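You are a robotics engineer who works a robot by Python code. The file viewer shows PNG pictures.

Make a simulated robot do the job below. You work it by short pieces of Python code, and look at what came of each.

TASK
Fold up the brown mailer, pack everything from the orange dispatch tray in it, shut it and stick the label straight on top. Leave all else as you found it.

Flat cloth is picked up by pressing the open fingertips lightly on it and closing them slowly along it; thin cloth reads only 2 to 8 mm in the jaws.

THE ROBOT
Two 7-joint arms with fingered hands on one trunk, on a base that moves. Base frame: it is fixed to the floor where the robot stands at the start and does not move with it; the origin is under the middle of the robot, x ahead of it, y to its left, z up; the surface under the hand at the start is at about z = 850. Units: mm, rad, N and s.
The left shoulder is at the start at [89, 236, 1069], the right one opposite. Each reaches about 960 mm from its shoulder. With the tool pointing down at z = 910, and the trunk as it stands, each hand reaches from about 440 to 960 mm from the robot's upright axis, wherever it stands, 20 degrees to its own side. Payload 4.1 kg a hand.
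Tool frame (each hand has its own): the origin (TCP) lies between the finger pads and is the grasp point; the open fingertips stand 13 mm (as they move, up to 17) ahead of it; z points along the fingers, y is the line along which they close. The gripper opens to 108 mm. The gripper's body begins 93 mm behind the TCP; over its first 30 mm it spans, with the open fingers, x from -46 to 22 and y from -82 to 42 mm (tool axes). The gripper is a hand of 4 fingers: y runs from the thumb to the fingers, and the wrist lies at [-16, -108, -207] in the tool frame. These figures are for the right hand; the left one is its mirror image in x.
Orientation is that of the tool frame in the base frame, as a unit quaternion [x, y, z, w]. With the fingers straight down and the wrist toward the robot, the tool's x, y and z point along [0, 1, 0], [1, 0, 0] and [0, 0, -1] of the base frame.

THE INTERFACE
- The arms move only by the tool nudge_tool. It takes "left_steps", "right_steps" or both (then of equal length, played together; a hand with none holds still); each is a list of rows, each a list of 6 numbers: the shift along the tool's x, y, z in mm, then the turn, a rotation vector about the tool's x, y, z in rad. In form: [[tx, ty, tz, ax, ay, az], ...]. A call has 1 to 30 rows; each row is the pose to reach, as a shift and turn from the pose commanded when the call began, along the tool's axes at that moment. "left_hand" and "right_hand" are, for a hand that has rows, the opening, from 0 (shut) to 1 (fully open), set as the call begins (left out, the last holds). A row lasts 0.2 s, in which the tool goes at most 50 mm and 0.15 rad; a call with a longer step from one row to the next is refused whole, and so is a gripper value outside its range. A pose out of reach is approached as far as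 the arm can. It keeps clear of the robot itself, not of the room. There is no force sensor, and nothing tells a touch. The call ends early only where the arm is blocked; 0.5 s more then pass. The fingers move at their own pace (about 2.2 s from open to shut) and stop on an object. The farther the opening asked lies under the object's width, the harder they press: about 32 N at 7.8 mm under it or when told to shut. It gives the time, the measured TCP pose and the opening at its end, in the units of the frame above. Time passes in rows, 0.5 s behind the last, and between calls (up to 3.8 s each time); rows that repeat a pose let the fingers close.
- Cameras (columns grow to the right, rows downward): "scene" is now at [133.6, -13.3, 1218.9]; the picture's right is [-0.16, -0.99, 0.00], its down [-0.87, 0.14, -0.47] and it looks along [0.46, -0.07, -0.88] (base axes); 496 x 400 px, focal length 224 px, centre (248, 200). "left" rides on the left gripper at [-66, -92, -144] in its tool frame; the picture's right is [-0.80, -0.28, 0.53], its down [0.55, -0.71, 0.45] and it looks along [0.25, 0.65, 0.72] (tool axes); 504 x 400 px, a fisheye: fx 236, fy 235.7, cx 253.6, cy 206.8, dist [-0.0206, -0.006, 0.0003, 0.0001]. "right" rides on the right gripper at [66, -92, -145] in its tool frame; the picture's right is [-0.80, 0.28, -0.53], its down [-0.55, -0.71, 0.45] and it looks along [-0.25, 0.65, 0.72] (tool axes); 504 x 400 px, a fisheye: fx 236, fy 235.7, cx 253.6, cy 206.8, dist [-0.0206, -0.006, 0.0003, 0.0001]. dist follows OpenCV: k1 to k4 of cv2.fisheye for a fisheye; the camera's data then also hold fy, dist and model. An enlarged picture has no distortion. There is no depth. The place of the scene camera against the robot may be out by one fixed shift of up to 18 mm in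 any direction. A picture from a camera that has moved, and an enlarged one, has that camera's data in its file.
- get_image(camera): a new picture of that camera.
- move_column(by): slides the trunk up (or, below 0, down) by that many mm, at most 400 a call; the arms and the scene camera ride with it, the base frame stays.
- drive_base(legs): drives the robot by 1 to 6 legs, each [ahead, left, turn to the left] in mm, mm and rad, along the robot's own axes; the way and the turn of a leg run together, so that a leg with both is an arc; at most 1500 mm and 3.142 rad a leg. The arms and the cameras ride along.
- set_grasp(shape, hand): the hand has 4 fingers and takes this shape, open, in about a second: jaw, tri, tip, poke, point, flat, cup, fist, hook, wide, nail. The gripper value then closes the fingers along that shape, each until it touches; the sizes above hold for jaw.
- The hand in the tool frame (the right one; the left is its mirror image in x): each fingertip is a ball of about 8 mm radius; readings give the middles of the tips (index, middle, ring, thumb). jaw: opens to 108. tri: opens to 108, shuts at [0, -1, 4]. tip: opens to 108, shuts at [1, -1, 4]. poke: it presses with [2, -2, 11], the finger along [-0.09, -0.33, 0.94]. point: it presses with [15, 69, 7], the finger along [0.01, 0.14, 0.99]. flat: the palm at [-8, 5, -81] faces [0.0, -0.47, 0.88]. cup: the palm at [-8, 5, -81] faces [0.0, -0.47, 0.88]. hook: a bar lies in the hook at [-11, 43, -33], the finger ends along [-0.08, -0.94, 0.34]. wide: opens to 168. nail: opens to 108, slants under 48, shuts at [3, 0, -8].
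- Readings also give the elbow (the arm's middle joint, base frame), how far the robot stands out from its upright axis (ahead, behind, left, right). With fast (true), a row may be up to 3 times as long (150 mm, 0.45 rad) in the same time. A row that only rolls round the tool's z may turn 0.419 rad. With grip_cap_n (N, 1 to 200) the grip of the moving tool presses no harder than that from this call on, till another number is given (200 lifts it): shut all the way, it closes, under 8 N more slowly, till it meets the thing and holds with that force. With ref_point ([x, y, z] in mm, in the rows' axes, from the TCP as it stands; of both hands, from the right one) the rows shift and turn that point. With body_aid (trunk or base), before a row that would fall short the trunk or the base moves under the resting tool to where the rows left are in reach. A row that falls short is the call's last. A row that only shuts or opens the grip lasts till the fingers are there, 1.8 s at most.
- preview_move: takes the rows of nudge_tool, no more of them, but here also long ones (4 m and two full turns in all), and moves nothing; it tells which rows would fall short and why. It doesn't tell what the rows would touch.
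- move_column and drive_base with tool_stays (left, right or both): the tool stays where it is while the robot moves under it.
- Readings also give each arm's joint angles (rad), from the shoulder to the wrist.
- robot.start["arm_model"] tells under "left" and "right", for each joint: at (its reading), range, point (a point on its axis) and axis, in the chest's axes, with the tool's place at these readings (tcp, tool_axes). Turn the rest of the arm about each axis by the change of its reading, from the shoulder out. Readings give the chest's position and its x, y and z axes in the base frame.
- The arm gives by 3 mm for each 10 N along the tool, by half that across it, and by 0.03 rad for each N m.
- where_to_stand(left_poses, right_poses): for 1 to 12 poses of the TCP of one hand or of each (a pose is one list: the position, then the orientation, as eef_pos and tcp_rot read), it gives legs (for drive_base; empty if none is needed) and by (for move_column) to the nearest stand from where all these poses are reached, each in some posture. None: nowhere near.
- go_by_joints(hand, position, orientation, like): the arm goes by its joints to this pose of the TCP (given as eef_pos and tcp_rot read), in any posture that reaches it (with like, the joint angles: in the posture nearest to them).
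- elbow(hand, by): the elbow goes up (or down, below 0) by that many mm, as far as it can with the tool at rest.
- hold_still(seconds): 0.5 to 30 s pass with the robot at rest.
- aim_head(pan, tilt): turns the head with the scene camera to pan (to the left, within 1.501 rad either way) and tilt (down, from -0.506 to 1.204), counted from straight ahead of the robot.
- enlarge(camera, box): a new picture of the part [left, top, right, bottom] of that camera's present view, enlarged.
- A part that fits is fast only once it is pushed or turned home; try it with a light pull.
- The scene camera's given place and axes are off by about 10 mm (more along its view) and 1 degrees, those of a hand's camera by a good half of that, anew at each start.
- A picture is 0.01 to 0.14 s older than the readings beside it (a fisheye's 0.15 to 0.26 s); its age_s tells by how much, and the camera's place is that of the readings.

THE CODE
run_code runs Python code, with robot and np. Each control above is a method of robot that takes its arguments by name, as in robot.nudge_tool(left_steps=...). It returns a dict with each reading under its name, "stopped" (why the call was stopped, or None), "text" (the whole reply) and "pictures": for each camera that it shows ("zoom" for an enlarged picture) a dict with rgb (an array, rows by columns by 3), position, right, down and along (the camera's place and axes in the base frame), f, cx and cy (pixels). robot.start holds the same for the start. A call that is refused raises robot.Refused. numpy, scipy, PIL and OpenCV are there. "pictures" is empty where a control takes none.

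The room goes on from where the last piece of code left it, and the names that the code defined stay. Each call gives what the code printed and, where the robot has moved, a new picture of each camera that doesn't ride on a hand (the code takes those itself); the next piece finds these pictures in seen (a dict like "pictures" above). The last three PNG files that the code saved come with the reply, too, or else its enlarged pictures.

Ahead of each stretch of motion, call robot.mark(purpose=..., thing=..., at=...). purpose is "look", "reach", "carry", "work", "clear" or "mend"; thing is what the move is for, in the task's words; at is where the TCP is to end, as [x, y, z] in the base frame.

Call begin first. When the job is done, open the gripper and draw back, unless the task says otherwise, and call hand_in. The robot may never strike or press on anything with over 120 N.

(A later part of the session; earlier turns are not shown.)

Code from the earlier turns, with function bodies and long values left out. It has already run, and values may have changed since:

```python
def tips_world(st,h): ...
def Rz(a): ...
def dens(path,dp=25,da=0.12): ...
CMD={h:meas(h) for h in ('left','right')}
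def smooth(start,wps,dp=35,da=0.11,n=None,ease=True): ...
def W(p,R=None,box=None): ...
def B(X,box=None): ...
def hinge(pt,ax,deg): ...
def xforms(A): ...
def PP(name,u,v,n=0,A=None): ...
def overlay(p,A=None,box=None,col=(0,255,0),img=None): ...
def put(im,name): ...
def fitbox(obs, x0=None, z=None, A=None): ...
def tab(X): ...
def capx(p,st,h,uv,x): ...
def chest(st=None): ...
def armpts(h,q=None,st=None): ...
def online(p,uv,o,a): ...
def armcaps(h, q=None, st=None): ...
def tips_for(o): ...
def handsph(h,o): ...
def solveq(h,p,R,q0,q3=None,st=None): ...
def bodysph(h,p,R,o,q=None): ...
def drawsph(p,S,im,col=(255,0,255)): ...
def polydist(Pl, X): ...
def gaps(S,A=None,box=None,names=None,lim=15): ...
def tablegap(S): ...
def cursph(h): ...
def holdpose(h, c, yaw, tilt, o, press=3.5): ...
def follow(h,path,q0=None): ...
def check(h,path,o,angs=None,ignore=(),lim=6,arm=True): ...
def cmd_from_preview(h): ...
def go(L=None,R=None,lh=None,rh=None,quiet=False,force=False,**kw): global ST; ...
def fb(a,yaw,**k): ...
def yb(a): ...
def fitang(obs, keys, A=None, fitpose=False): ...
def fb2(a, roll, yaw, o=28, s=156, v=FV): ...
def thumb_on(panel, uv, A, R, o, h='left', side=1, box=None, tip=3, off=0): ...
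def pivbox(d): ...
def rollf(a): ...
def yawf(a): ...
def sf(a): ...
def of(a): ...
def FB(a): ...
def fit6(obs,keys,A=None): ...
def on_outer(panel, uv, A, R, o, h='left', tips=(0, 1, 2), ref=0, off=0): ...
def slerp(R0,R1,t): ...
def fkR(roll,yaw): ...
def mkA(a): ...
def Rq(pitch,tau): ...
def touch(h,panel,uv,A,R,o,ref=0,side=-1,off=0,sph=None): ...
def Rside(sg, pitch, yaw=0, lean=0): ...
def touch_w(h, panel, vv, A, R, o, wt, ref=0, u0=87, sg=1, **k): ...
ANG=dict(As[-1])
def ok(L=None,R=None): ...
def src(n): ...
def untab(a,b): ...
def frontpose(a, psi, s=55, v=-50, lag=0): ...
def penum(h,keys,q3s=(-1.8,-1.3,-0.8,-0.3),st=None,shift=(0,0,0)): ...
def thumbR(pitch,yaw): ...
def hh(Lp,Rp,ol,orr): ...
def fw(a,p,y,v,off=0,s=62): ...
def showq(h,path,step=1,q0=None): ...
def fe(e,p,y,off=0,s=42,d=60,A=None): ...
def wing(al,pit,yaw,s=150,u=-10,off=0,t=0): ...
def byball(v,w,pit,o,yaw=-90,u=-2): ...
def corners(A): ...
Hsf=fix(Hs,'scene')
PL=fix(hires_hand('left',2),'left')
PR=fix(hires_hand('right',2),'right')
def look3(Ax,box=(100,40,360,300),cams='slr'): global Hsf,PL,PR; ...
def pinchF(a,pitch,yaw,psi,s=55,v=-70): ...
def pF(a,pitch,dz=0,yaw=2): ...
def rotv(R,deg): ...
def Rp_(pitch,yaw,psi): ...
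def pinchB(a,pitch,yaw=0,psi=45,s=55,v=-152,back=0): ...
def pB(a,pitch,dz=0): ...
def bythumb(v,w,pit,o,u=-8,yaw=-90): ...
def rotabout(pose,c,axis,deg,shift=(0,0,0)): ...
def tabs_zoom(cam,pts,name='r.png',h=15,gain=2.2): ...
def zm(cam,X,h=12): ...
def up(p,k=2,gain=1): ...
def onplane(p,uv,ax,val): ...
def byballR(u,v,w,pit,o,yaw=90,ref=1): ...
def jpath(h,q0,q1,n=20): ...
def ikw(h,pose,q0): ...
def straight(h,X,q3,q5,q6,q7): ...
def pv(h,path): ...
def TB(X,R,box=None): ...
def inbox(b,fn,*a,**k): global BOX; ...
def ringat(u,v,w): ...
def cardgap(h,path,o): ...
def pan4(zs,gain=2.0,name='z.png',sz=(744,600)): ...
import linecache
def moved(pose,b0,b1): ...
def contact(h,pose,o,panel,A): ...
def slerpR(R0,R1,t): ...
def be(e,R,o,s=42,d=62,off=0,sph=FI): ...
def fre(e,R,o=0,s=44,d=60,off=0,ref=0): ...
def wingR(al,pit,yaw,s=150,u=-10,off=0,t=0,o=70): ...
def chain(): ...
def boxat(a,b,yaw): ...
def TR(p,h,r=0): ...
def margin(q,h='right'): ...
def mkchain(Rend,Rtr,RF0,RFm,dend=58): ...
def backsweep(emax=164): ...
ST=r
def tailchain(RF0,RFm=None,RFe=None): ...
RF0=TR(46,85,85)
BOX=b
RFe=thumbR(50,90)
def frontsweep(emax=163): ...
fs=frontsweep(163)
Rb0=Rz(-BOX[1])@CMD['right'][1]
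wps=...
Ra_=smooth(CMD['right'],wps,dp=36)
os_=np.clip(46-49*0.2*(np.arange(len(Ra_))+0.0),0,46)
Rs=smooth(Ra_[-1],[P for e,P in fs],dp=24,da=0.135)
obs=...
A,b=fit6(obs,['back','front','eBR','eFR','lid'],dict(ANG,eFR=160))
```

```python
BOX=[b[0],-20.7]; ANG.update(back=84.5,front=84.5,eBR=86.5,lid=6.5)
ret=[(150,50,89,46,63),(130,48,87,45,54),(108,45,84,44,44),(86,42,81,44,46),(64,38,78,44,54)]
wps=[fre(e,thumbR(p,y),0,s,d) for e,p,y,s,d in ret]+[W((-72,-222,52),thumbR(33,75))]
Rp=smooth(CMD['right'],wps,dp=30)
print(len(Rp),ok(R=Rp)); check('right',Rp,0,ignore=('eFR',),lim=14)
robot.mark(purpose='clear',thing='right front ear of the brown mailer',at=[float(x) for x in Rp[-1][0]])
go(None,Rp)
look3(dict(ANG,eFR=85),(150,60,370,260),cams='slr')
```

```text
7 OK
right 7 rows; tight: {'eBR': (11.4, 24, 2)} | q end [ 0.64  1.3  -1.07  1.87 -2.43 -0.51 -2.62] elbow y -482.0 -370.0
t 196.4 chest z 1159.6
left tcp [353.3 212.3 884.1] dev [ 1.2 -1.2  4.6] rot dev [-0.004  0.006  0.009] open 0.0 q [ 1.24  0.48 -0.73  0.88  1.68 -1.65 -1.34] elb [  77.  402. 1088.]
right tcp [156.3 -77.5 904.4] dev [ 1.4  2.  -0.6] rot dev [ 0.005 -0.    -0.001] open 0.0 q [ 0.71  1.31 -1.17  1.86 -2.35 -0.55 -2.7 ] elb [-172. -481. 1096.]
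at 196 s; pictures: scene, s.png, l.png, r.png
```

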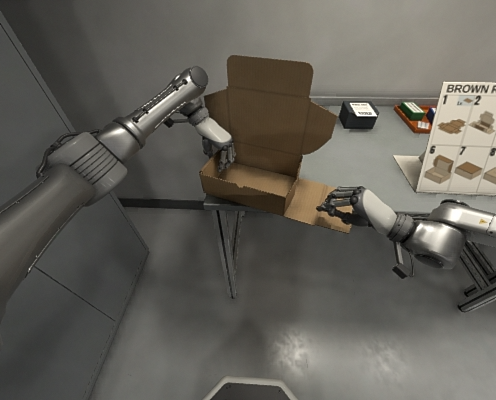

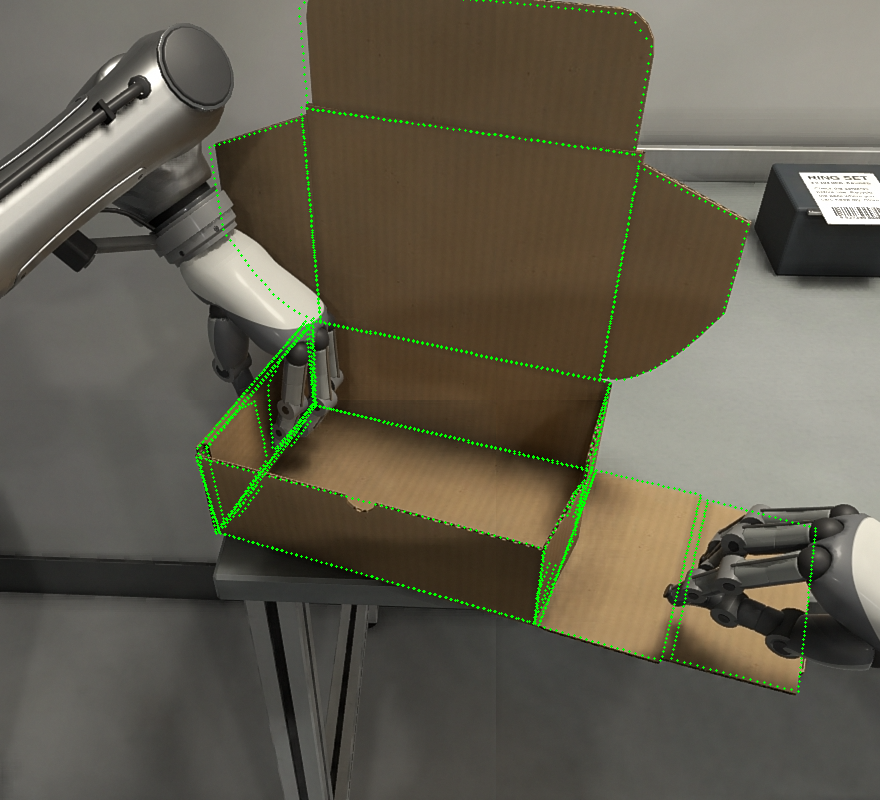

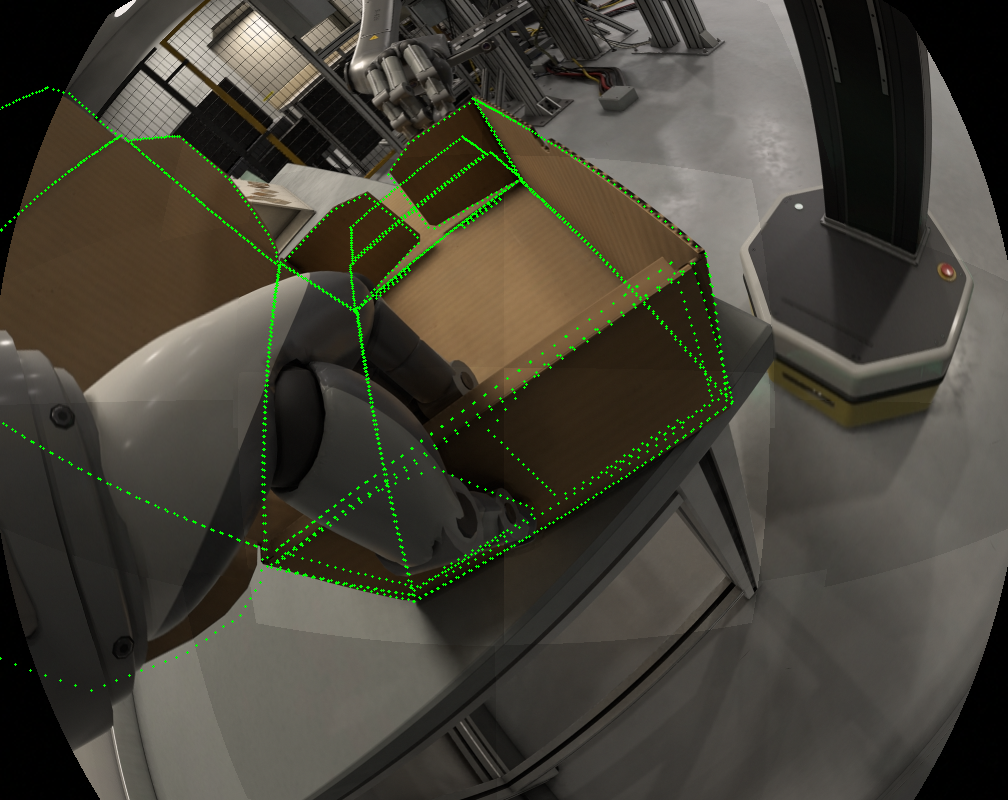

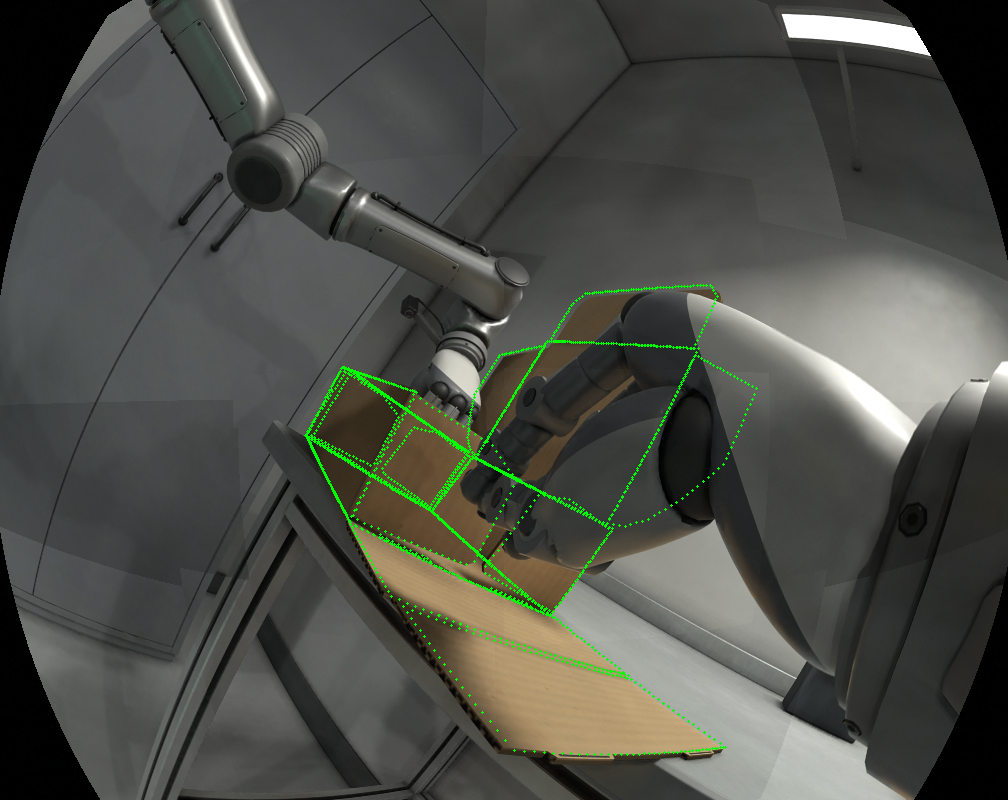

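```python
ANG.update(eFR=85.)
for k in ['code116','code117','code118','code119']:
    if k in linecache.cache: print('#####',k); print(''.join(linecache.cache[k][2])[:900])
under=wingR(0,18,66,u=-50,off=7); print(B(under[0]).round(1))
wps=[W((-128,-255,52),thumbR(28,72)),W((-156,-285,-8),thumbR(21,68)),W((-135,-296,-78),thumbR(18,66)),under]
Tp=smooth(CMD['right'],wps,dp=36,da=0.13)
os_=np.clip(49*0.2*(np.arange(len(Tp))+1.0),0,70)
check('right',Tp,os_,lim=18); print(len(Tp),ok(R=Tp),cardgap('right',Tp,70).min())
print([tablegap(bodysph('right',*p,70,q)) for p,(q,e) in zip(Tp,follow('right',Tp))])
als=[0,4,12,22,33,44,56,68,80,90]
Wp=[wingR(a,np.interp(a,[0,90],[18,42]),np.interp(a,[0,90],[66,86]),u=np.interp(a,[0,20,45,90],[-50,-45,-25,-6]),s=np.interp(a,[0,40,90],[150,150,154])) for a in als]
for a,k in zip(als,Wp):
    A=dict(ANG,sR=a); S=bodysph('right',*k,70); print(a,B(k[0]).round(),contact('right',k,70,'tR',A),gaps(S,A,lim=12),tablegap(S))
```

```text
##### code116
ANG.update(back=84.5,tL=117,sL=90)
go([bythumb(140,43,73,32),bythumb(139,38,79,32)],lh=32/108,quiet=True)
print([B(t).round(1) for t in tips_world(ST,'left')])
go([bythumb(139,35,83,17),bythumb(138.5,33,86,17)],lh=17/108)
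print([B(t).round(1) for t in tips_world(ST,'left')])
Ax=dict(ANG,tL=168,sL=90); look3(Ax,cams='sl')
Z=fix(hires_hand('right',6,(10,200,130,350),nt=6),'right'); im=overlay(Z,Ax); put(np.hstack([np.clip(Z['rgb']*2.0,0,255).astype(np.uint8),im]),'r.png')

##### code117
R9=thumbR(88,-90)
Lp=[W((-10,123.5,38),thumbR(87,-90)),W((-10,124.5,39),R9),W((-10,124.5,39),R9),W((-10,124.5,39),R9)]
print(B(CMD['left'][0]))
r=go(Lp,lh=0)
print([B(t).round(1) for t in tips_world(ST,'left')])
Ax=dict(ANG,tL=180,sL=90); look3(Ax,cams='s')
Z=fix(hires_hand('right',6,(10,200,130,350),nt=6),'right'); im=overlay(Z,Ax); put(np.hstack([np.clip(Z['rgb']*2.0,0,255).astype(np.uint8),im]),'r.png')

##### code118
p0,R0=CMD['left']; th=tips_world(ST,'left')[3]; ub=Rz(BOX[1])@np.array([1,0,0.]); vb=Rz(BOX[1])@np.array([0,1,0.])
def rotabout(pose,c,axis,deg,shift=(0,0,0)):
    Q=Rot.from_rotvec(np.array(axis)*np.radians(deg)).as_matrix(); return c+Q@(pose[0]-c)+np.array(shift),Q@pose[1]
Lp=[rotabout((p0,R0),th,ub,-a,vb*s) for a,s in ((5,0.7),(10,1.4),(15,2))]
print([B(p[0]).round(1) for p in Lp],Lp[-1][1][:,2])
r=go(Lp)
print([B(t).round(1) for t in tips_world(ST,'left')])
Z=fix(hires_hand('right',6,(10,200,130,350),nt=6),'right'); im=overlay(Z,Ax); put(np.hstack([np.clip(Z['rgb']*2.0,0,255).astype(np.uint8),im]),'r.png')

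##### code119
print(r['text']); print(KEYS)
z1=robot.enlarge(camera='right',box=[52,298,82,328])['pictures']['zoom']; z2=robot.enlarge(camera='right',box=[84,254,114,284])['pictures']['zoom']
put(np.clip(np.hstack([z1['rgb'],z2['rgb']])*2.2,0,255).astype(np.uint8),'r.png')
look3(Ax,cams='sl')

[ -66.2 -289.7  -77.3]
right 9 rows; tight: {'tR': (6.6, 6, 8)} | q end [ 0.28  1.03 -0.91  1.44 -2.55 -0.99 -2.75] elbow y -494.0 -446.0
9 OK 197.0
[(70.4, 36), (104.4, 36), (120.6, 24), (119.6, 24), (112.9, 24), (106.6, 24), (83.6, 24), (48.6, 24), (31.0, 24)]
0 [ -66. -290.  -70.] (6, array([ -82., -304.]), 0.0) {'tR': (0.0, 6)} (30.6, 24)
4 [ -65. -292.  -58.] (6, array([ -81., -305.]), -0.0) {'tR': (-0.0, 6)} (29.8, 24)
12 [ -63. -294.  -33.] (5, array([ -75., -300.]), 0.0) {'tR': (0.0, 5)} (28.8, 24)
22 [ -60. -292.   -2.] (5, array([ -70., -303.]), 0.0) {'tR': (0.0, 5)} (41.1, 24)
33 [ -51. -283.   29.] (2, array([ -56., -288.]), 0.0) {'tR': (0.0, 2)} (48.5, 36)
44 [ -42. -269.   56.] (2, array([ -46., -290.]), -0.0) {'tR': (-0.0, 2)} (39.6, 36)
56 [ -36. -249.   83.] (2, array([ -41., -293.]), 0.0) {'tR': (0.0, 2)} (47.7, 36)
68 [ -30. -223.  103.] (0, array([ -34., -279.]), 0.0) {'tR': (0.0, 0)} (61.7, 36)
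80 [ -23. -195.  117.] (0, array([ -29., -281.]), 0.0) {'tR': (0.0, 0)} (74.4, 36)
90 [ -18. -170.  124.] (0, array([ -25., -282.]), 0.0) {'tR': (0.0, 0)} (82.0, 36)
at 196 s; pictures: scene
```

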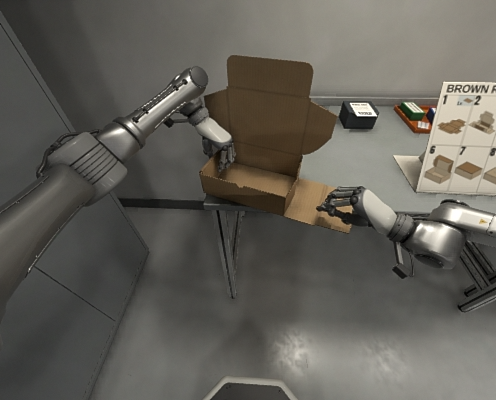

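```python
under=wingR(0,18,66,u=-46,s=137,off=7); print(B(under[0]).round(1))
wps=[W((-128,-255,52),thumbR(28,72)),W((-156,-283,-8),thumbR(21,68)),W((-135,-288,-79),thumbR(18,66)),under]
Tp=smooth(CMD['right'],wps,n=12)
os_=np.clip(49*0.2*(np.arange(len(Tp))+1.0),0,70)
check('right',Tp,os_,lim=18); print(tablegap(bodysph('right',*under,70)))
pL,RL=CMD['left']; Rb=Rz(-BOX[1])@RL; tp=(tips_for(95)*[-1,1,1])@Rb.T; print(B(pL).round(1),tp.round(1))
wc=8.6-tp[:2,2].min(); print('contact w',wc)
Lk=[(11,126,31),(11,125,31),(10,123,30),(9,120,29),(8,117,27),(7,114,25),(6,112,23),(5,111,21),(5,111,19),(5,111,wc+1.5),(5,111,wc-2.5),(5,111,wc-5)]
Lp=[W(k,Rb) for k in Lk]
ol=np.clip(49*0.2*(np.arange(12)+0.5),8,95)
for k,o in list(zip(Lp,ol))[2:]: print(round(o),gaps(bodysph('left',*k,o),lim=12))
print(ok(Lp,Tp))
```

```text
[ -62.2 -276.7  -78.5]
right 12 rows; tight: {'tR': (7.0, 18, 11)} | q end [ 0.3   1.   -0.92  1.43 -2.55 -0.98 -2.76] elbow y -495.0 -440.0
(23.5, 24)
[  8.9 121.8  26.5] [[-11.3 -54.9  -6. ]
 [  7.7 -55.6  -6.2]
 [ 25.8 -56.5  -2.4]
 [  8.5  55.2  -1.3]]
contact w 14.768315566919524
24 {'eBL': (7.4, 36), 'fL': (11.2, 61), 'sL': (4.4, 36), 'tL': (8.5, 0)}
34 {'eBL': (9.6, 36), 'sL': (6.6, 36)}
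44 {'eBL': (11.8, 36), 'sL': (8.8, 36), 'pL': (11.6, 44)}
54 {'base': (11.2, 12), 'sL': (8.6, 44), 'pL': (8.6, 44)}
64 {'base': (9.1, 12), 'sL': (6.5, 44), 'pL': (6.5, 44)}
74 {'base': (6.9, 12), 'sL': (5.4, 44), 'pL': (5.4, 44), 'tL': (11.1, 44)}
83 {'base': (4.7, 12), 'sL': (5.3, 44), 'pL': (5.3, 44), 'tL': (11.2, 44)}
93 {'base': (1.8, 12), 'sL': (5.3, 44), 'pL': (5.3, 44), 'tL': (11.3, 44)}
95 {'base': (-2.2, 12), 'eBL': (11.4, 44), 'sL': (4.2, 45), 'pL': (4.2, 45), 'tL': (9.3, 45)}
95 {'base': (-4.7, 12), 'eBL': (10.5, 44), 'sL': (2.8, 45), 'pL': (2.8, 45), 'tL': (8.1, 45)}
OK
at 196 s; pictures: scene
```

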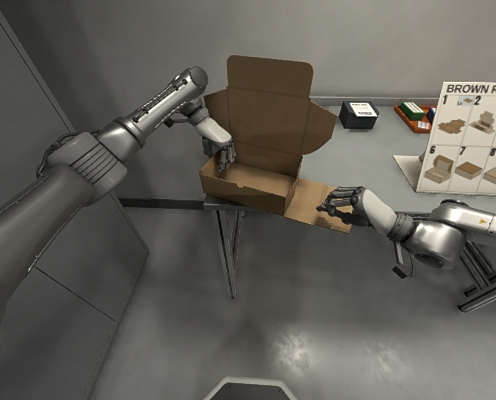

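```python
Lk=[(11,125,30.5),(11,125,30),(10,124.5,29),(9,124,28),(8,123,26.5),(7,122,25),(6,121,23),(5,120,21),(5,120,19),(5,120,wc+1.5),(5,120,wc-2.5),(5,120,wc-5.5)]
Lp=[W(k,Rb) for k in Lk]
print(gaps(bodysph('left',*Lp[-2],95),lim=16))
robot.mark(purpose='reach',thing='right side wall of the brown mailer (left hand holds the base down)',at=[float(x) for x in Tp[-1][0]])
go(Lp,Tp,lh=95/108,rh=70/108)
look3(ANG,(150,60,370,260),cams='slr')
print(B(tips_world(ST,'left')).round(1)); print(B(tips_world(ST,'right')).round(1))
```

```text
{'base': (-2.2, 12), 'eBL': (15.6, 56), 'sL': (11.8, 45), 'pL': (11.8, 45), 'tL': (11.8, 48)}
t 199.3 chest z 1160.7
left tcp [348.2 212.2 866.6] dev [ 0.4 -1.   4.3] rot dev [-0.014  0.008  0.004] open 94.8 q [ 1.2   0.48 -0.73  0.91  1.67 -1.63 -1.34] elb [  76.  406. 1073.]
right tcp [ 146.5 -131.8  773. ] dev [ 1.8  2.4 -1.5] rot dev [0.002 0.002 0.001] open 69.9 q [ 0.34  1.02 -1.    1.42 -2.49 -1.01 -2.8 ] elb [-217. -439.  960.]
[[ -5.2  64.2   9.1]
 [ 13.8  63.8   9.4]
 [ 30.7  62.9  11.2]
 [ 14.1 173.6  11.4]]
[[ -61.8 -255.1  -41.3]
 [ -44.9 -262.6  -41.1]
 [ -30.  -272.1  -39.6]
 [ -61.  -284.9 -122. ]]
at 199 s; pictures: scene, s.png, l.png, r.png
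```

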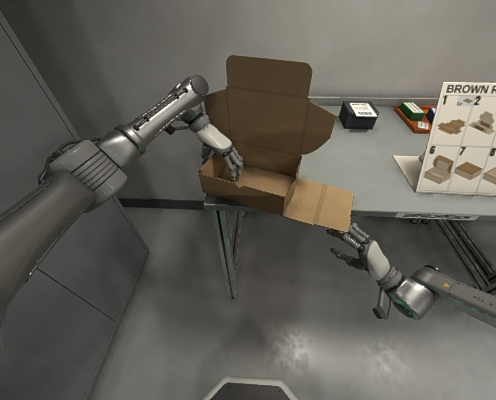

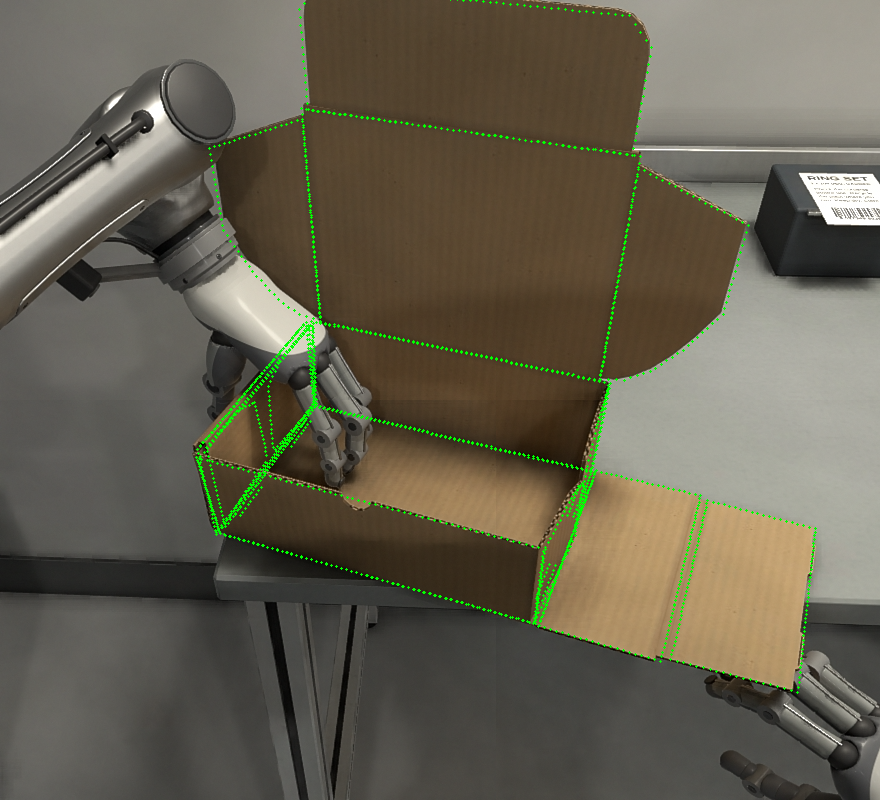

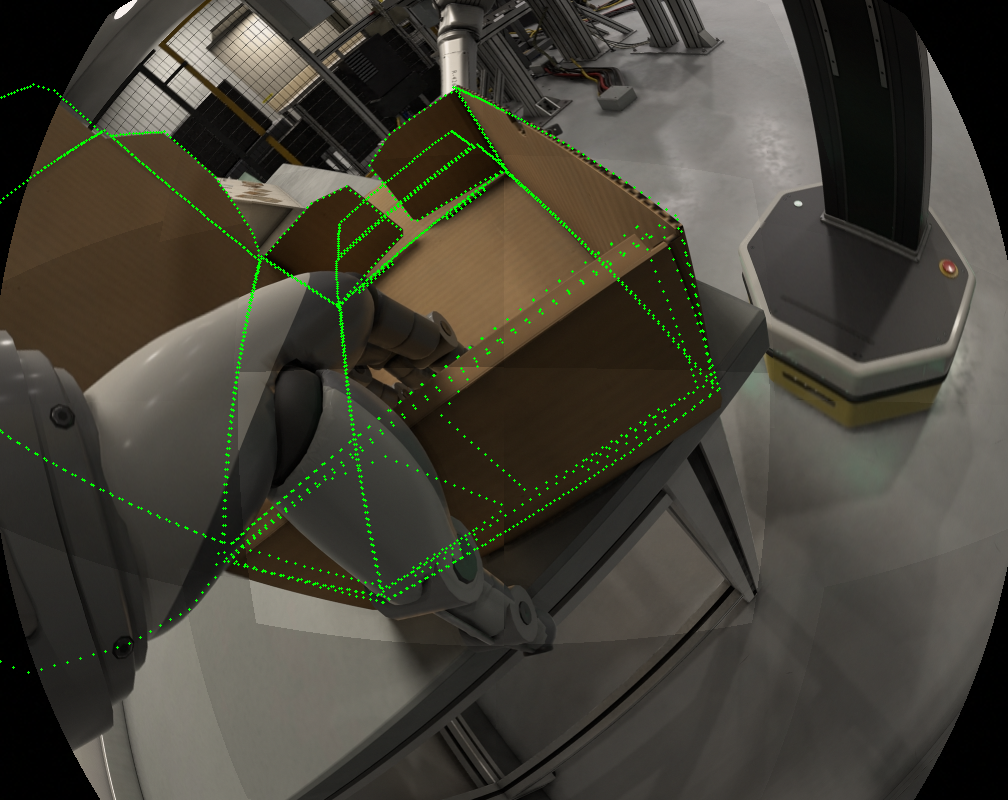

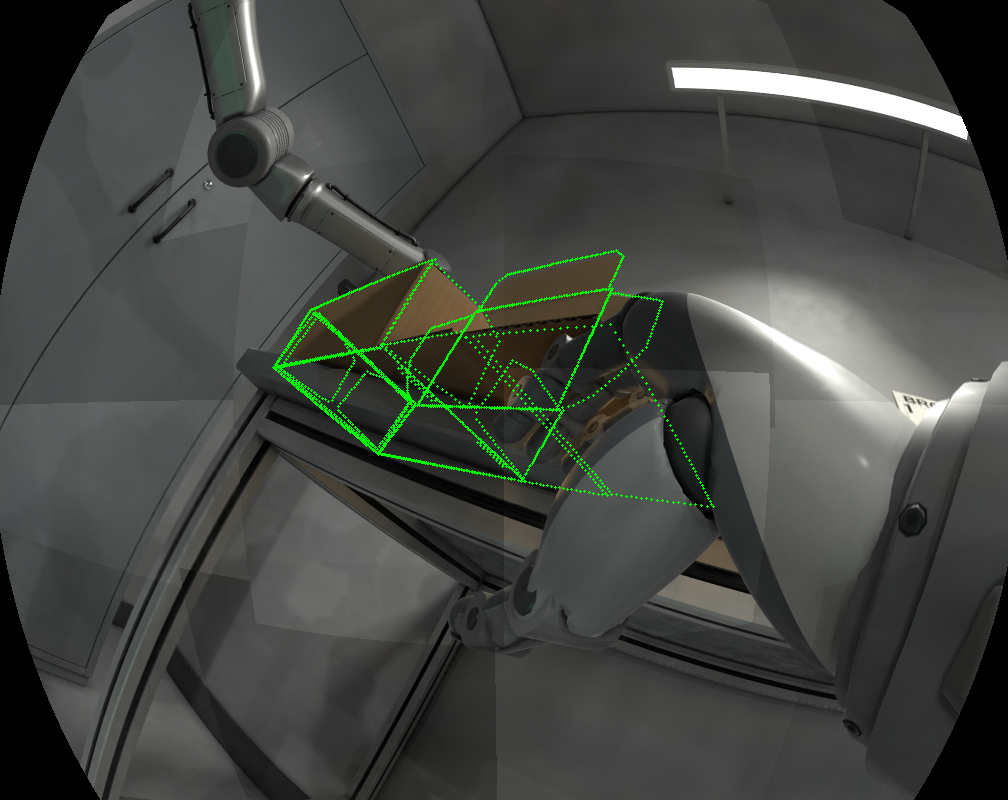

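```python
als=[0,6,14,23,33,44,56,68,80,90]
Wp=[wingR(a,np.interp(a,[0,90],[18,42]),np.interp(a,[0,90],[66,86]),u=np.interp(a,[0,20,45,90],[-46,-42,-22,2]),s=np.interp(a,[0,25,45,90],[137,140,149,154])) for a in als]
Cp=[byballR(3,-120,154,45,70,88),byballR(3,-104,151,48,70,89),byballR(3,-87,143,51,70,90),byballR(3,-73,129,54,70,90)]
Wp2=smooth(CMD['right'],Wp+Cp,dp=28,da=0.12)
print(len(Wp2),ok(R=Wp2)); hh([CMD['left']],Wp2,95,70)
print([tablegap(bodysph('right',*p,70))[0] for p in Wp2]); print(gaps(bodysph('right',*Cp[-1],70),dict(ANG,sR=92,tR=52),lim=25))
robot.mark(purpose='work',thing='right side wall of the brown mailer (fold up, roll the inner wall over)',at=[float(x) for x in Wp2[-1][0]])
go(None,Wp2)
Ax=dict(ANG,sR=93,tR=52,eFR=105,eBR=105)
look3(Ax,(150,60,370,260),cams='slr'); print(B(tips_world(ST,'right')).round(1))
```

```text
13 OK
hand-hand [313. 315. 312. 308. 303. 292. 277. 260. 238. 214. 186. 156. 142.]
[22.6, 21.2, 31.5, 47.0, 38.1, 37.7, 47.3, 60.0, 72.4, 81.2, 86.3, 80.0, 71.4]
{'eFR': (7.0, 36), 'eBR': (10.8, 36), 'sR': (8.8, 36), 'pR': (9.5, 36), 'tR': (-5.5, 0)}
t 202.4 chest z 1158.5
left tcp [348.3 212.6 867.1] dev [ 0.5 -0.6  4.8] rot dev [-0.018  0.007  0.007] open 95.7 q [ 1.2   0.48 -0.72  0.92  1.67 -1.63 -1.34] elb [  77.  404. 1077.]
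right tcp [255.3   2.1 960.1] dev [0.2 0.3 0.3] rot dev [ 0.006 -0.001  0.004] open 69.0 q [ 1.66  1.06 -1.92  1.6  -2.54 -0.52 -2.08] elb [ -17. -362. 1270.]
[[ -15.8  -72.6  128.4]
 [   2.7  -74.5  128.4]
 [  20.8  -74.8  131.6]
 [  -1.8 -142.7   78.8]]
at 202 s; pictures: scene, s.png, l.png, r.png
```

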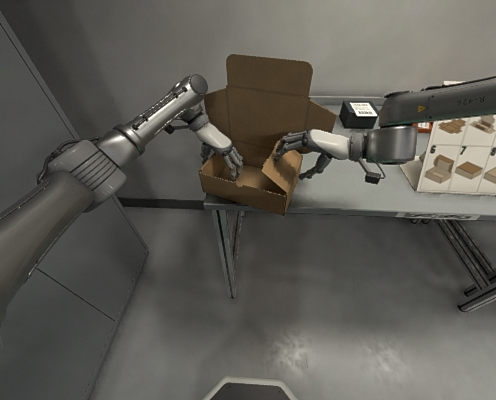

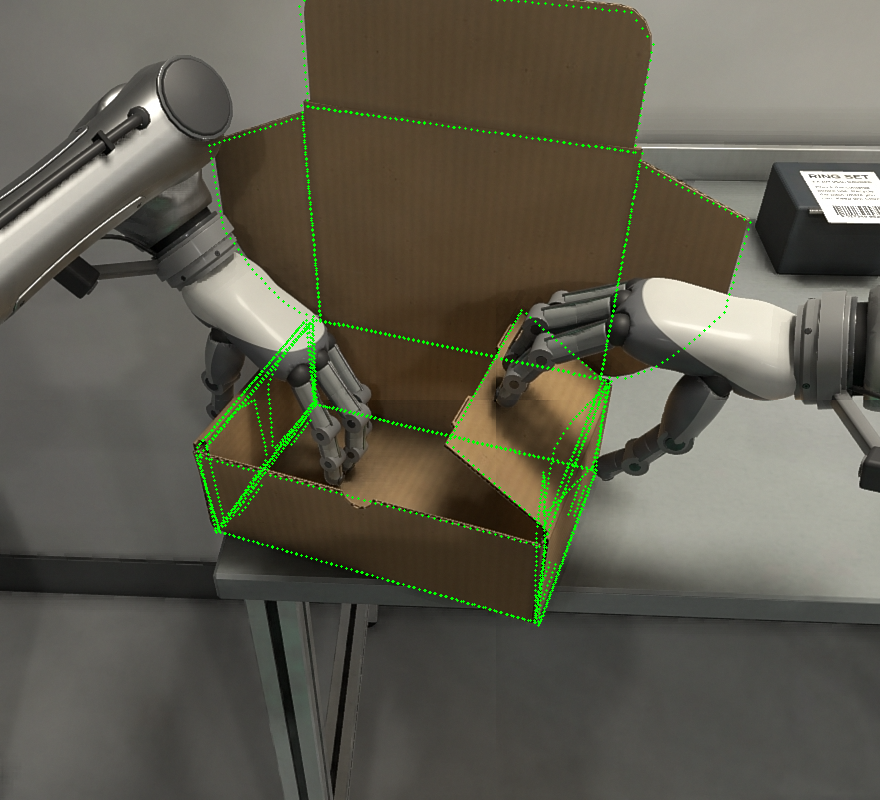

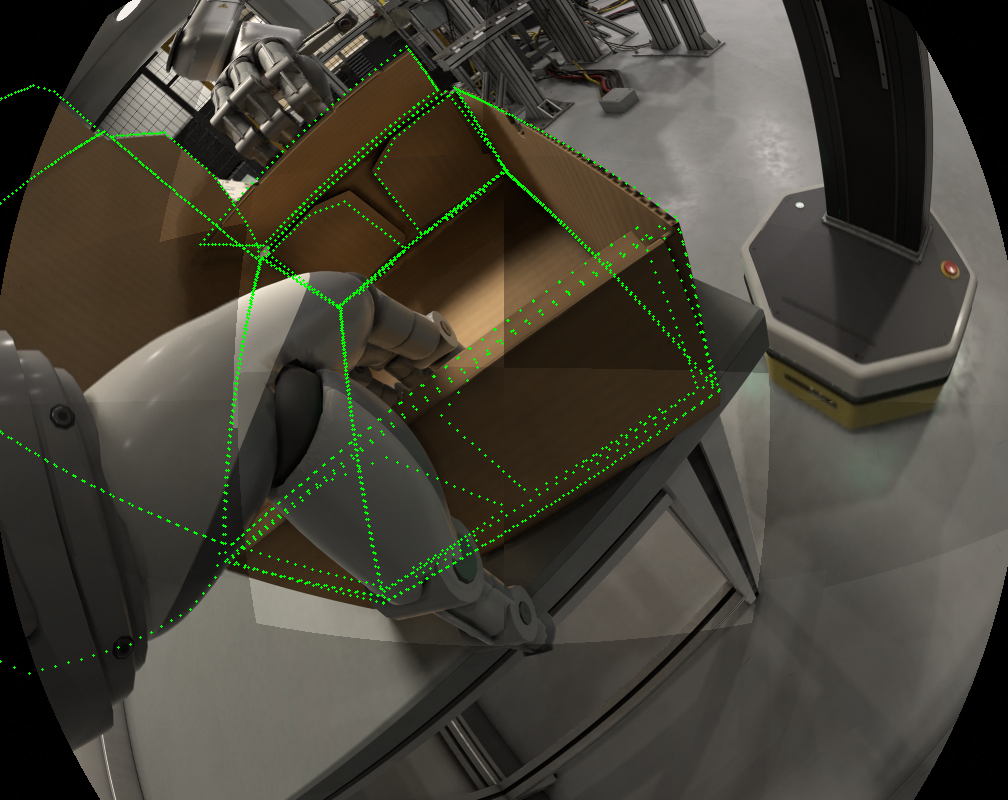

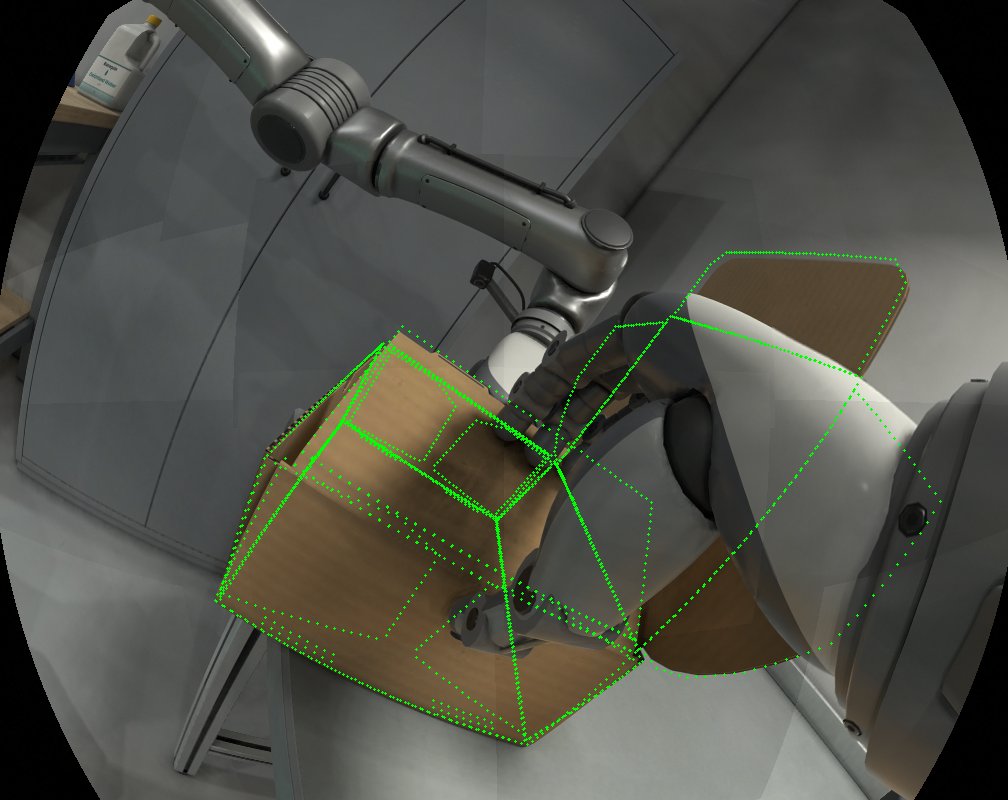

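```python
Zl=up(zm('left',W((0,-122,60)),62),2,1.8); Zs=up(zm('scene',W((-84,-122,70)),16),2,1.6)
Ax=dict(ANG,sR=90.5,tR=57,eFR=95,eBR=92)
put(overlay(Zl,Ax),'l.png'); put(overlay(Zs,Ax),'s.png')
```

```text
at 202 s; pictures: l.png, s.png
```

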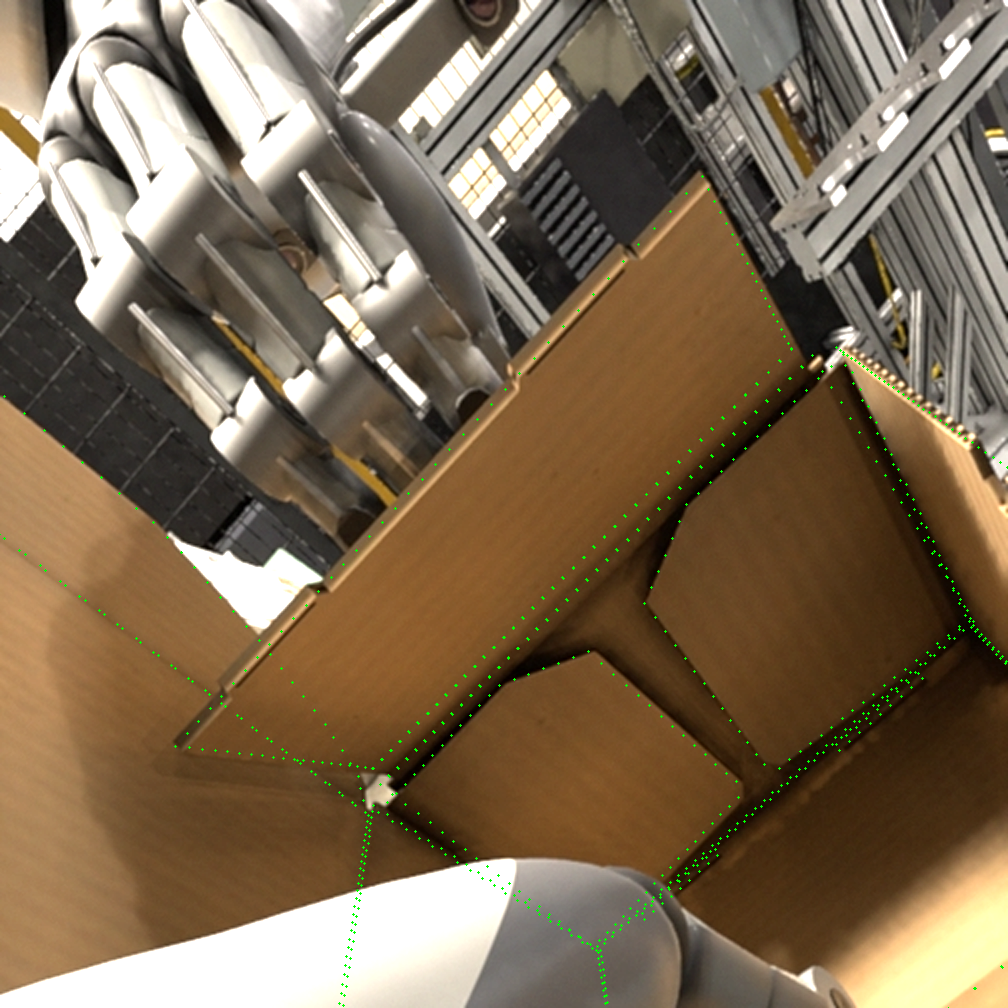

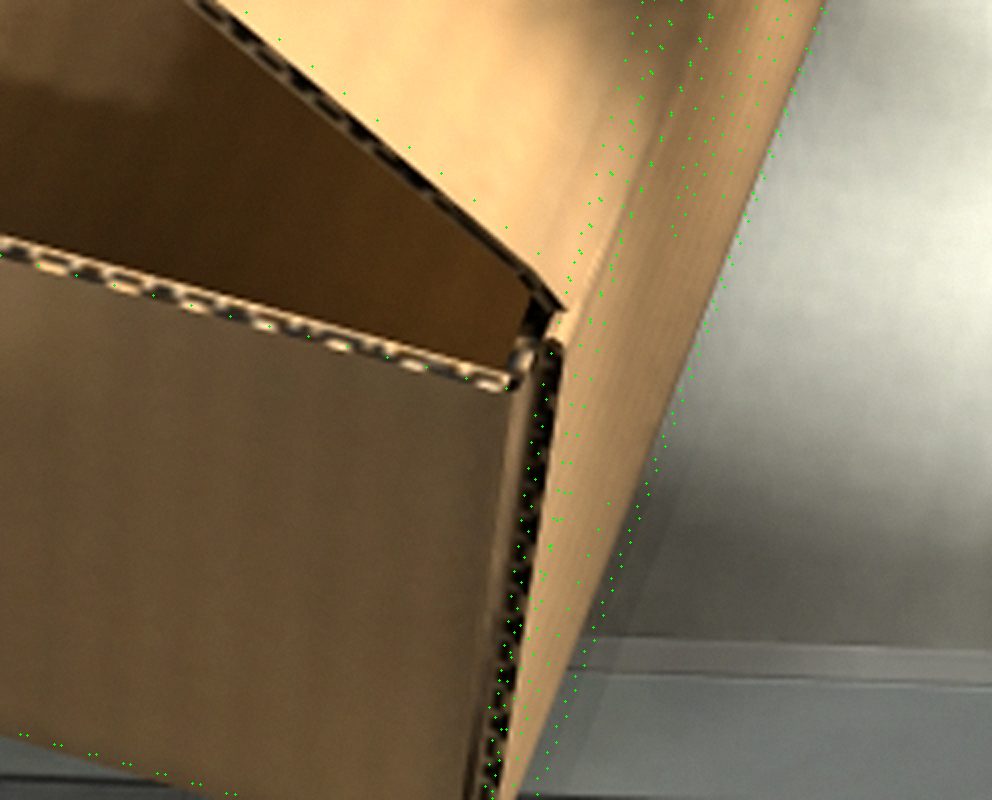

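```python
def bythumbR(v,w,pit,o,u=-2,yaw=90):
    R=thumbR(pit,yaw); return W(np.array([u,v,w])-R@tips_for(o)[3],R)
Rp=[bythumbR(-141,79,54,48),bythumbR(-140,68,55,48),bythumbR(-139,60,57,48),bythumbR(-138.5,54,60,48),bythumbR(-138.5,50,64,48),bythumbR(-138.5,46,69,48)]
print([B(p[0]).round(1) for p in [CMD['right']]+Rp],ok(R=Rp))
go(None,Rp,rh=48/108)
print(B(tips_world(ST,'right')).round(1))
Ax=dict(ANG,sR=90,tR=120,eFR=90,eBR=90)
look3(Ax,(200,120,340,240),cams='slr')
```

```text
[array([  -7. , -110.5,  106.8]), array([  -4.9, -117.1,  100. ]), array([  -4.9, -115.8,   88.6]), array([  -4.9, -114.1,   79.8]), array([  -4.9, -112.6,   72.4]), array([  -4.9, -111.4,   66.6]), array([  -4.9, -110. ,   60.1])] OK
t 204.1 chest z 1158.0
left tcp [348.8 212.7 865.5] dev [ 1.  -0.5  3.2] rot dev [-0.018  0.009  0.009] open 96.0 q [ 1.2   0.48 -0.72  0.92  1.67 -1.63 -1.34] elb [  75.  410. 1076.]
right tcp [256.5   1.5 913. ] dev [-0.8  0.  -0.1] rot dev [ 0.007 -0.002  0.001] open 50.4 q [ 1.84  0.89 -2.18  1.57 -2.55 -0.45 -1.96] elb [   9. -299. 1309.]
[[ -14.7  -77.    67.7]
 [   4.2  -76.3   66.9]
 [  22.   -79.    71.1]
 [  -2.7 -139.9   45.2]]
at 204 s; pictures: scene, s.png, l.png, r.png
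```

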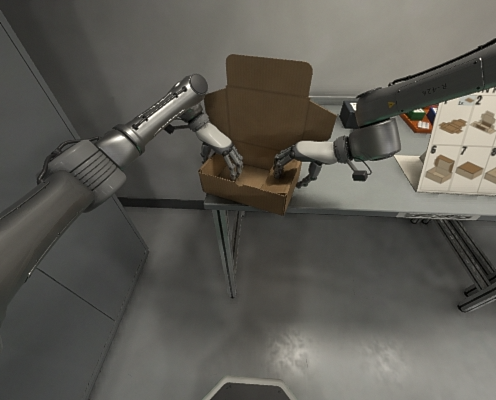

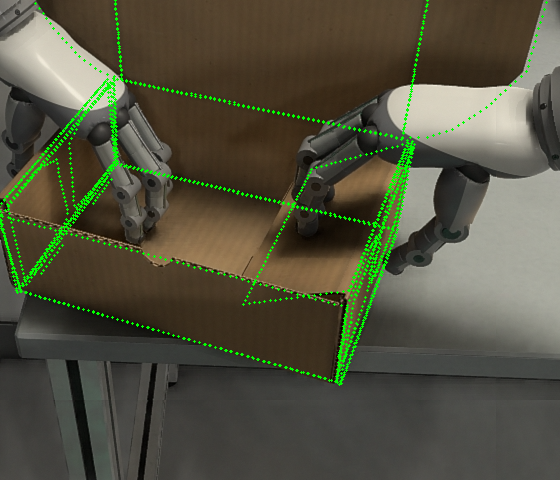

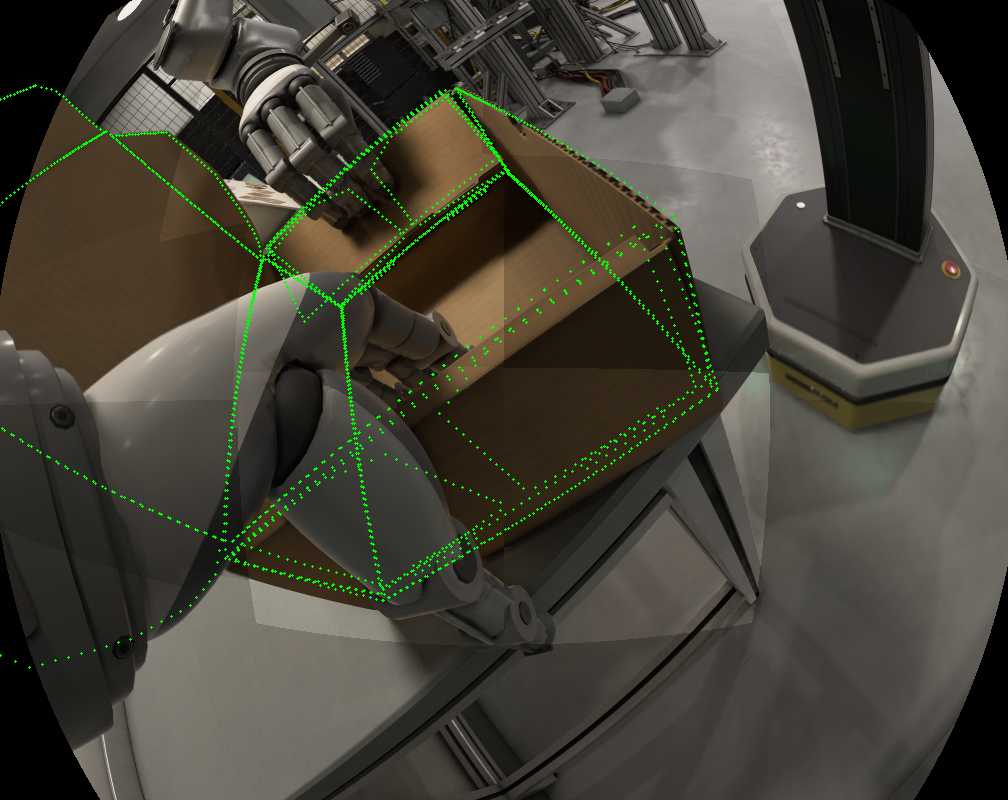

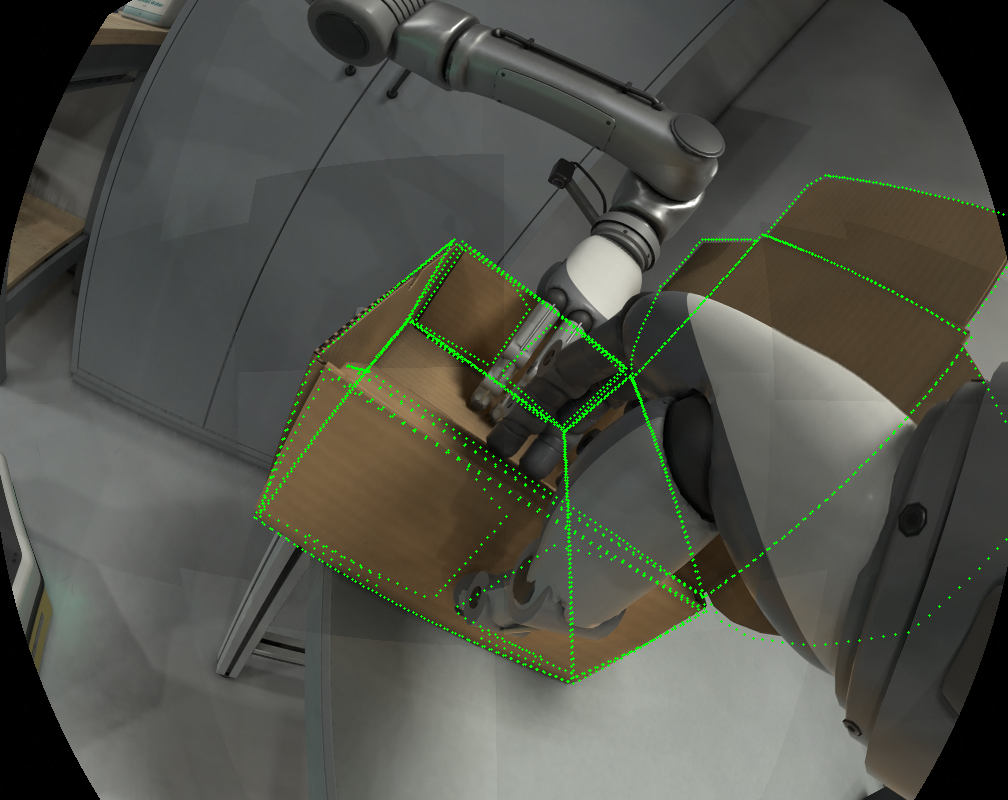

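```python
go(None,[bythumbR(-139,43,74,32),bythumbR(-138,39,80,32)],rh=32/108,quiet=True)
print(B(tips_world(ST,'right')).round(1))
go(None,[bythumbR(-138,37,86,17),bythumbR(-137.5,36,92,17)],rh=17/108)
print(B(tips_world(ST,'right')).round(1))
z1=zm('left',W([-46,-118,3]),h=20); z4=zm('left',W([30,-118,3]),h=20); z5=zm('scene',W([-84,-124,80]),h=10); z7=zm('right',W([-84,-124,82]),h=24)
pan4([z1,z4,z5,z7],2.0,'z.png')
```

```text
[[ -12.7  -80.4   49.4]
 [   5.6  -81.    48.2]
 [  23.6  -84.1   52.1]
 [  -2.7 -135.8   41.1]]
t 206.0 chest z 1158.5
left tcp [348.7 212.5 865. ] dev [ 0.9 -0.7  2.7] rot dev [-0.02   0.009  0.007] open 96.3 q [ 1.2   0.48 -0.72  0.92  1.67 -1.63 -1.34] elb [  76.  404. 1074.]
right tcp [255.5  -9.  892.6] dev [0.1 1.9 1.1] rot dev [ 0.01  -0.002  0.005] open 36.1 q [ 2.08  0.56 -2.52  1.5  -2.65 -0.46 -1.61] elb [  30. -163. 1366.]
[[ -11.8  -93.2   35.4]
 [   6.2  -92.9   35.6]
 [  24.3  -90.5   38.5]
 [  -2.8 -137.7   38.1]]
at 207 s; pictures: scene, z.png
```

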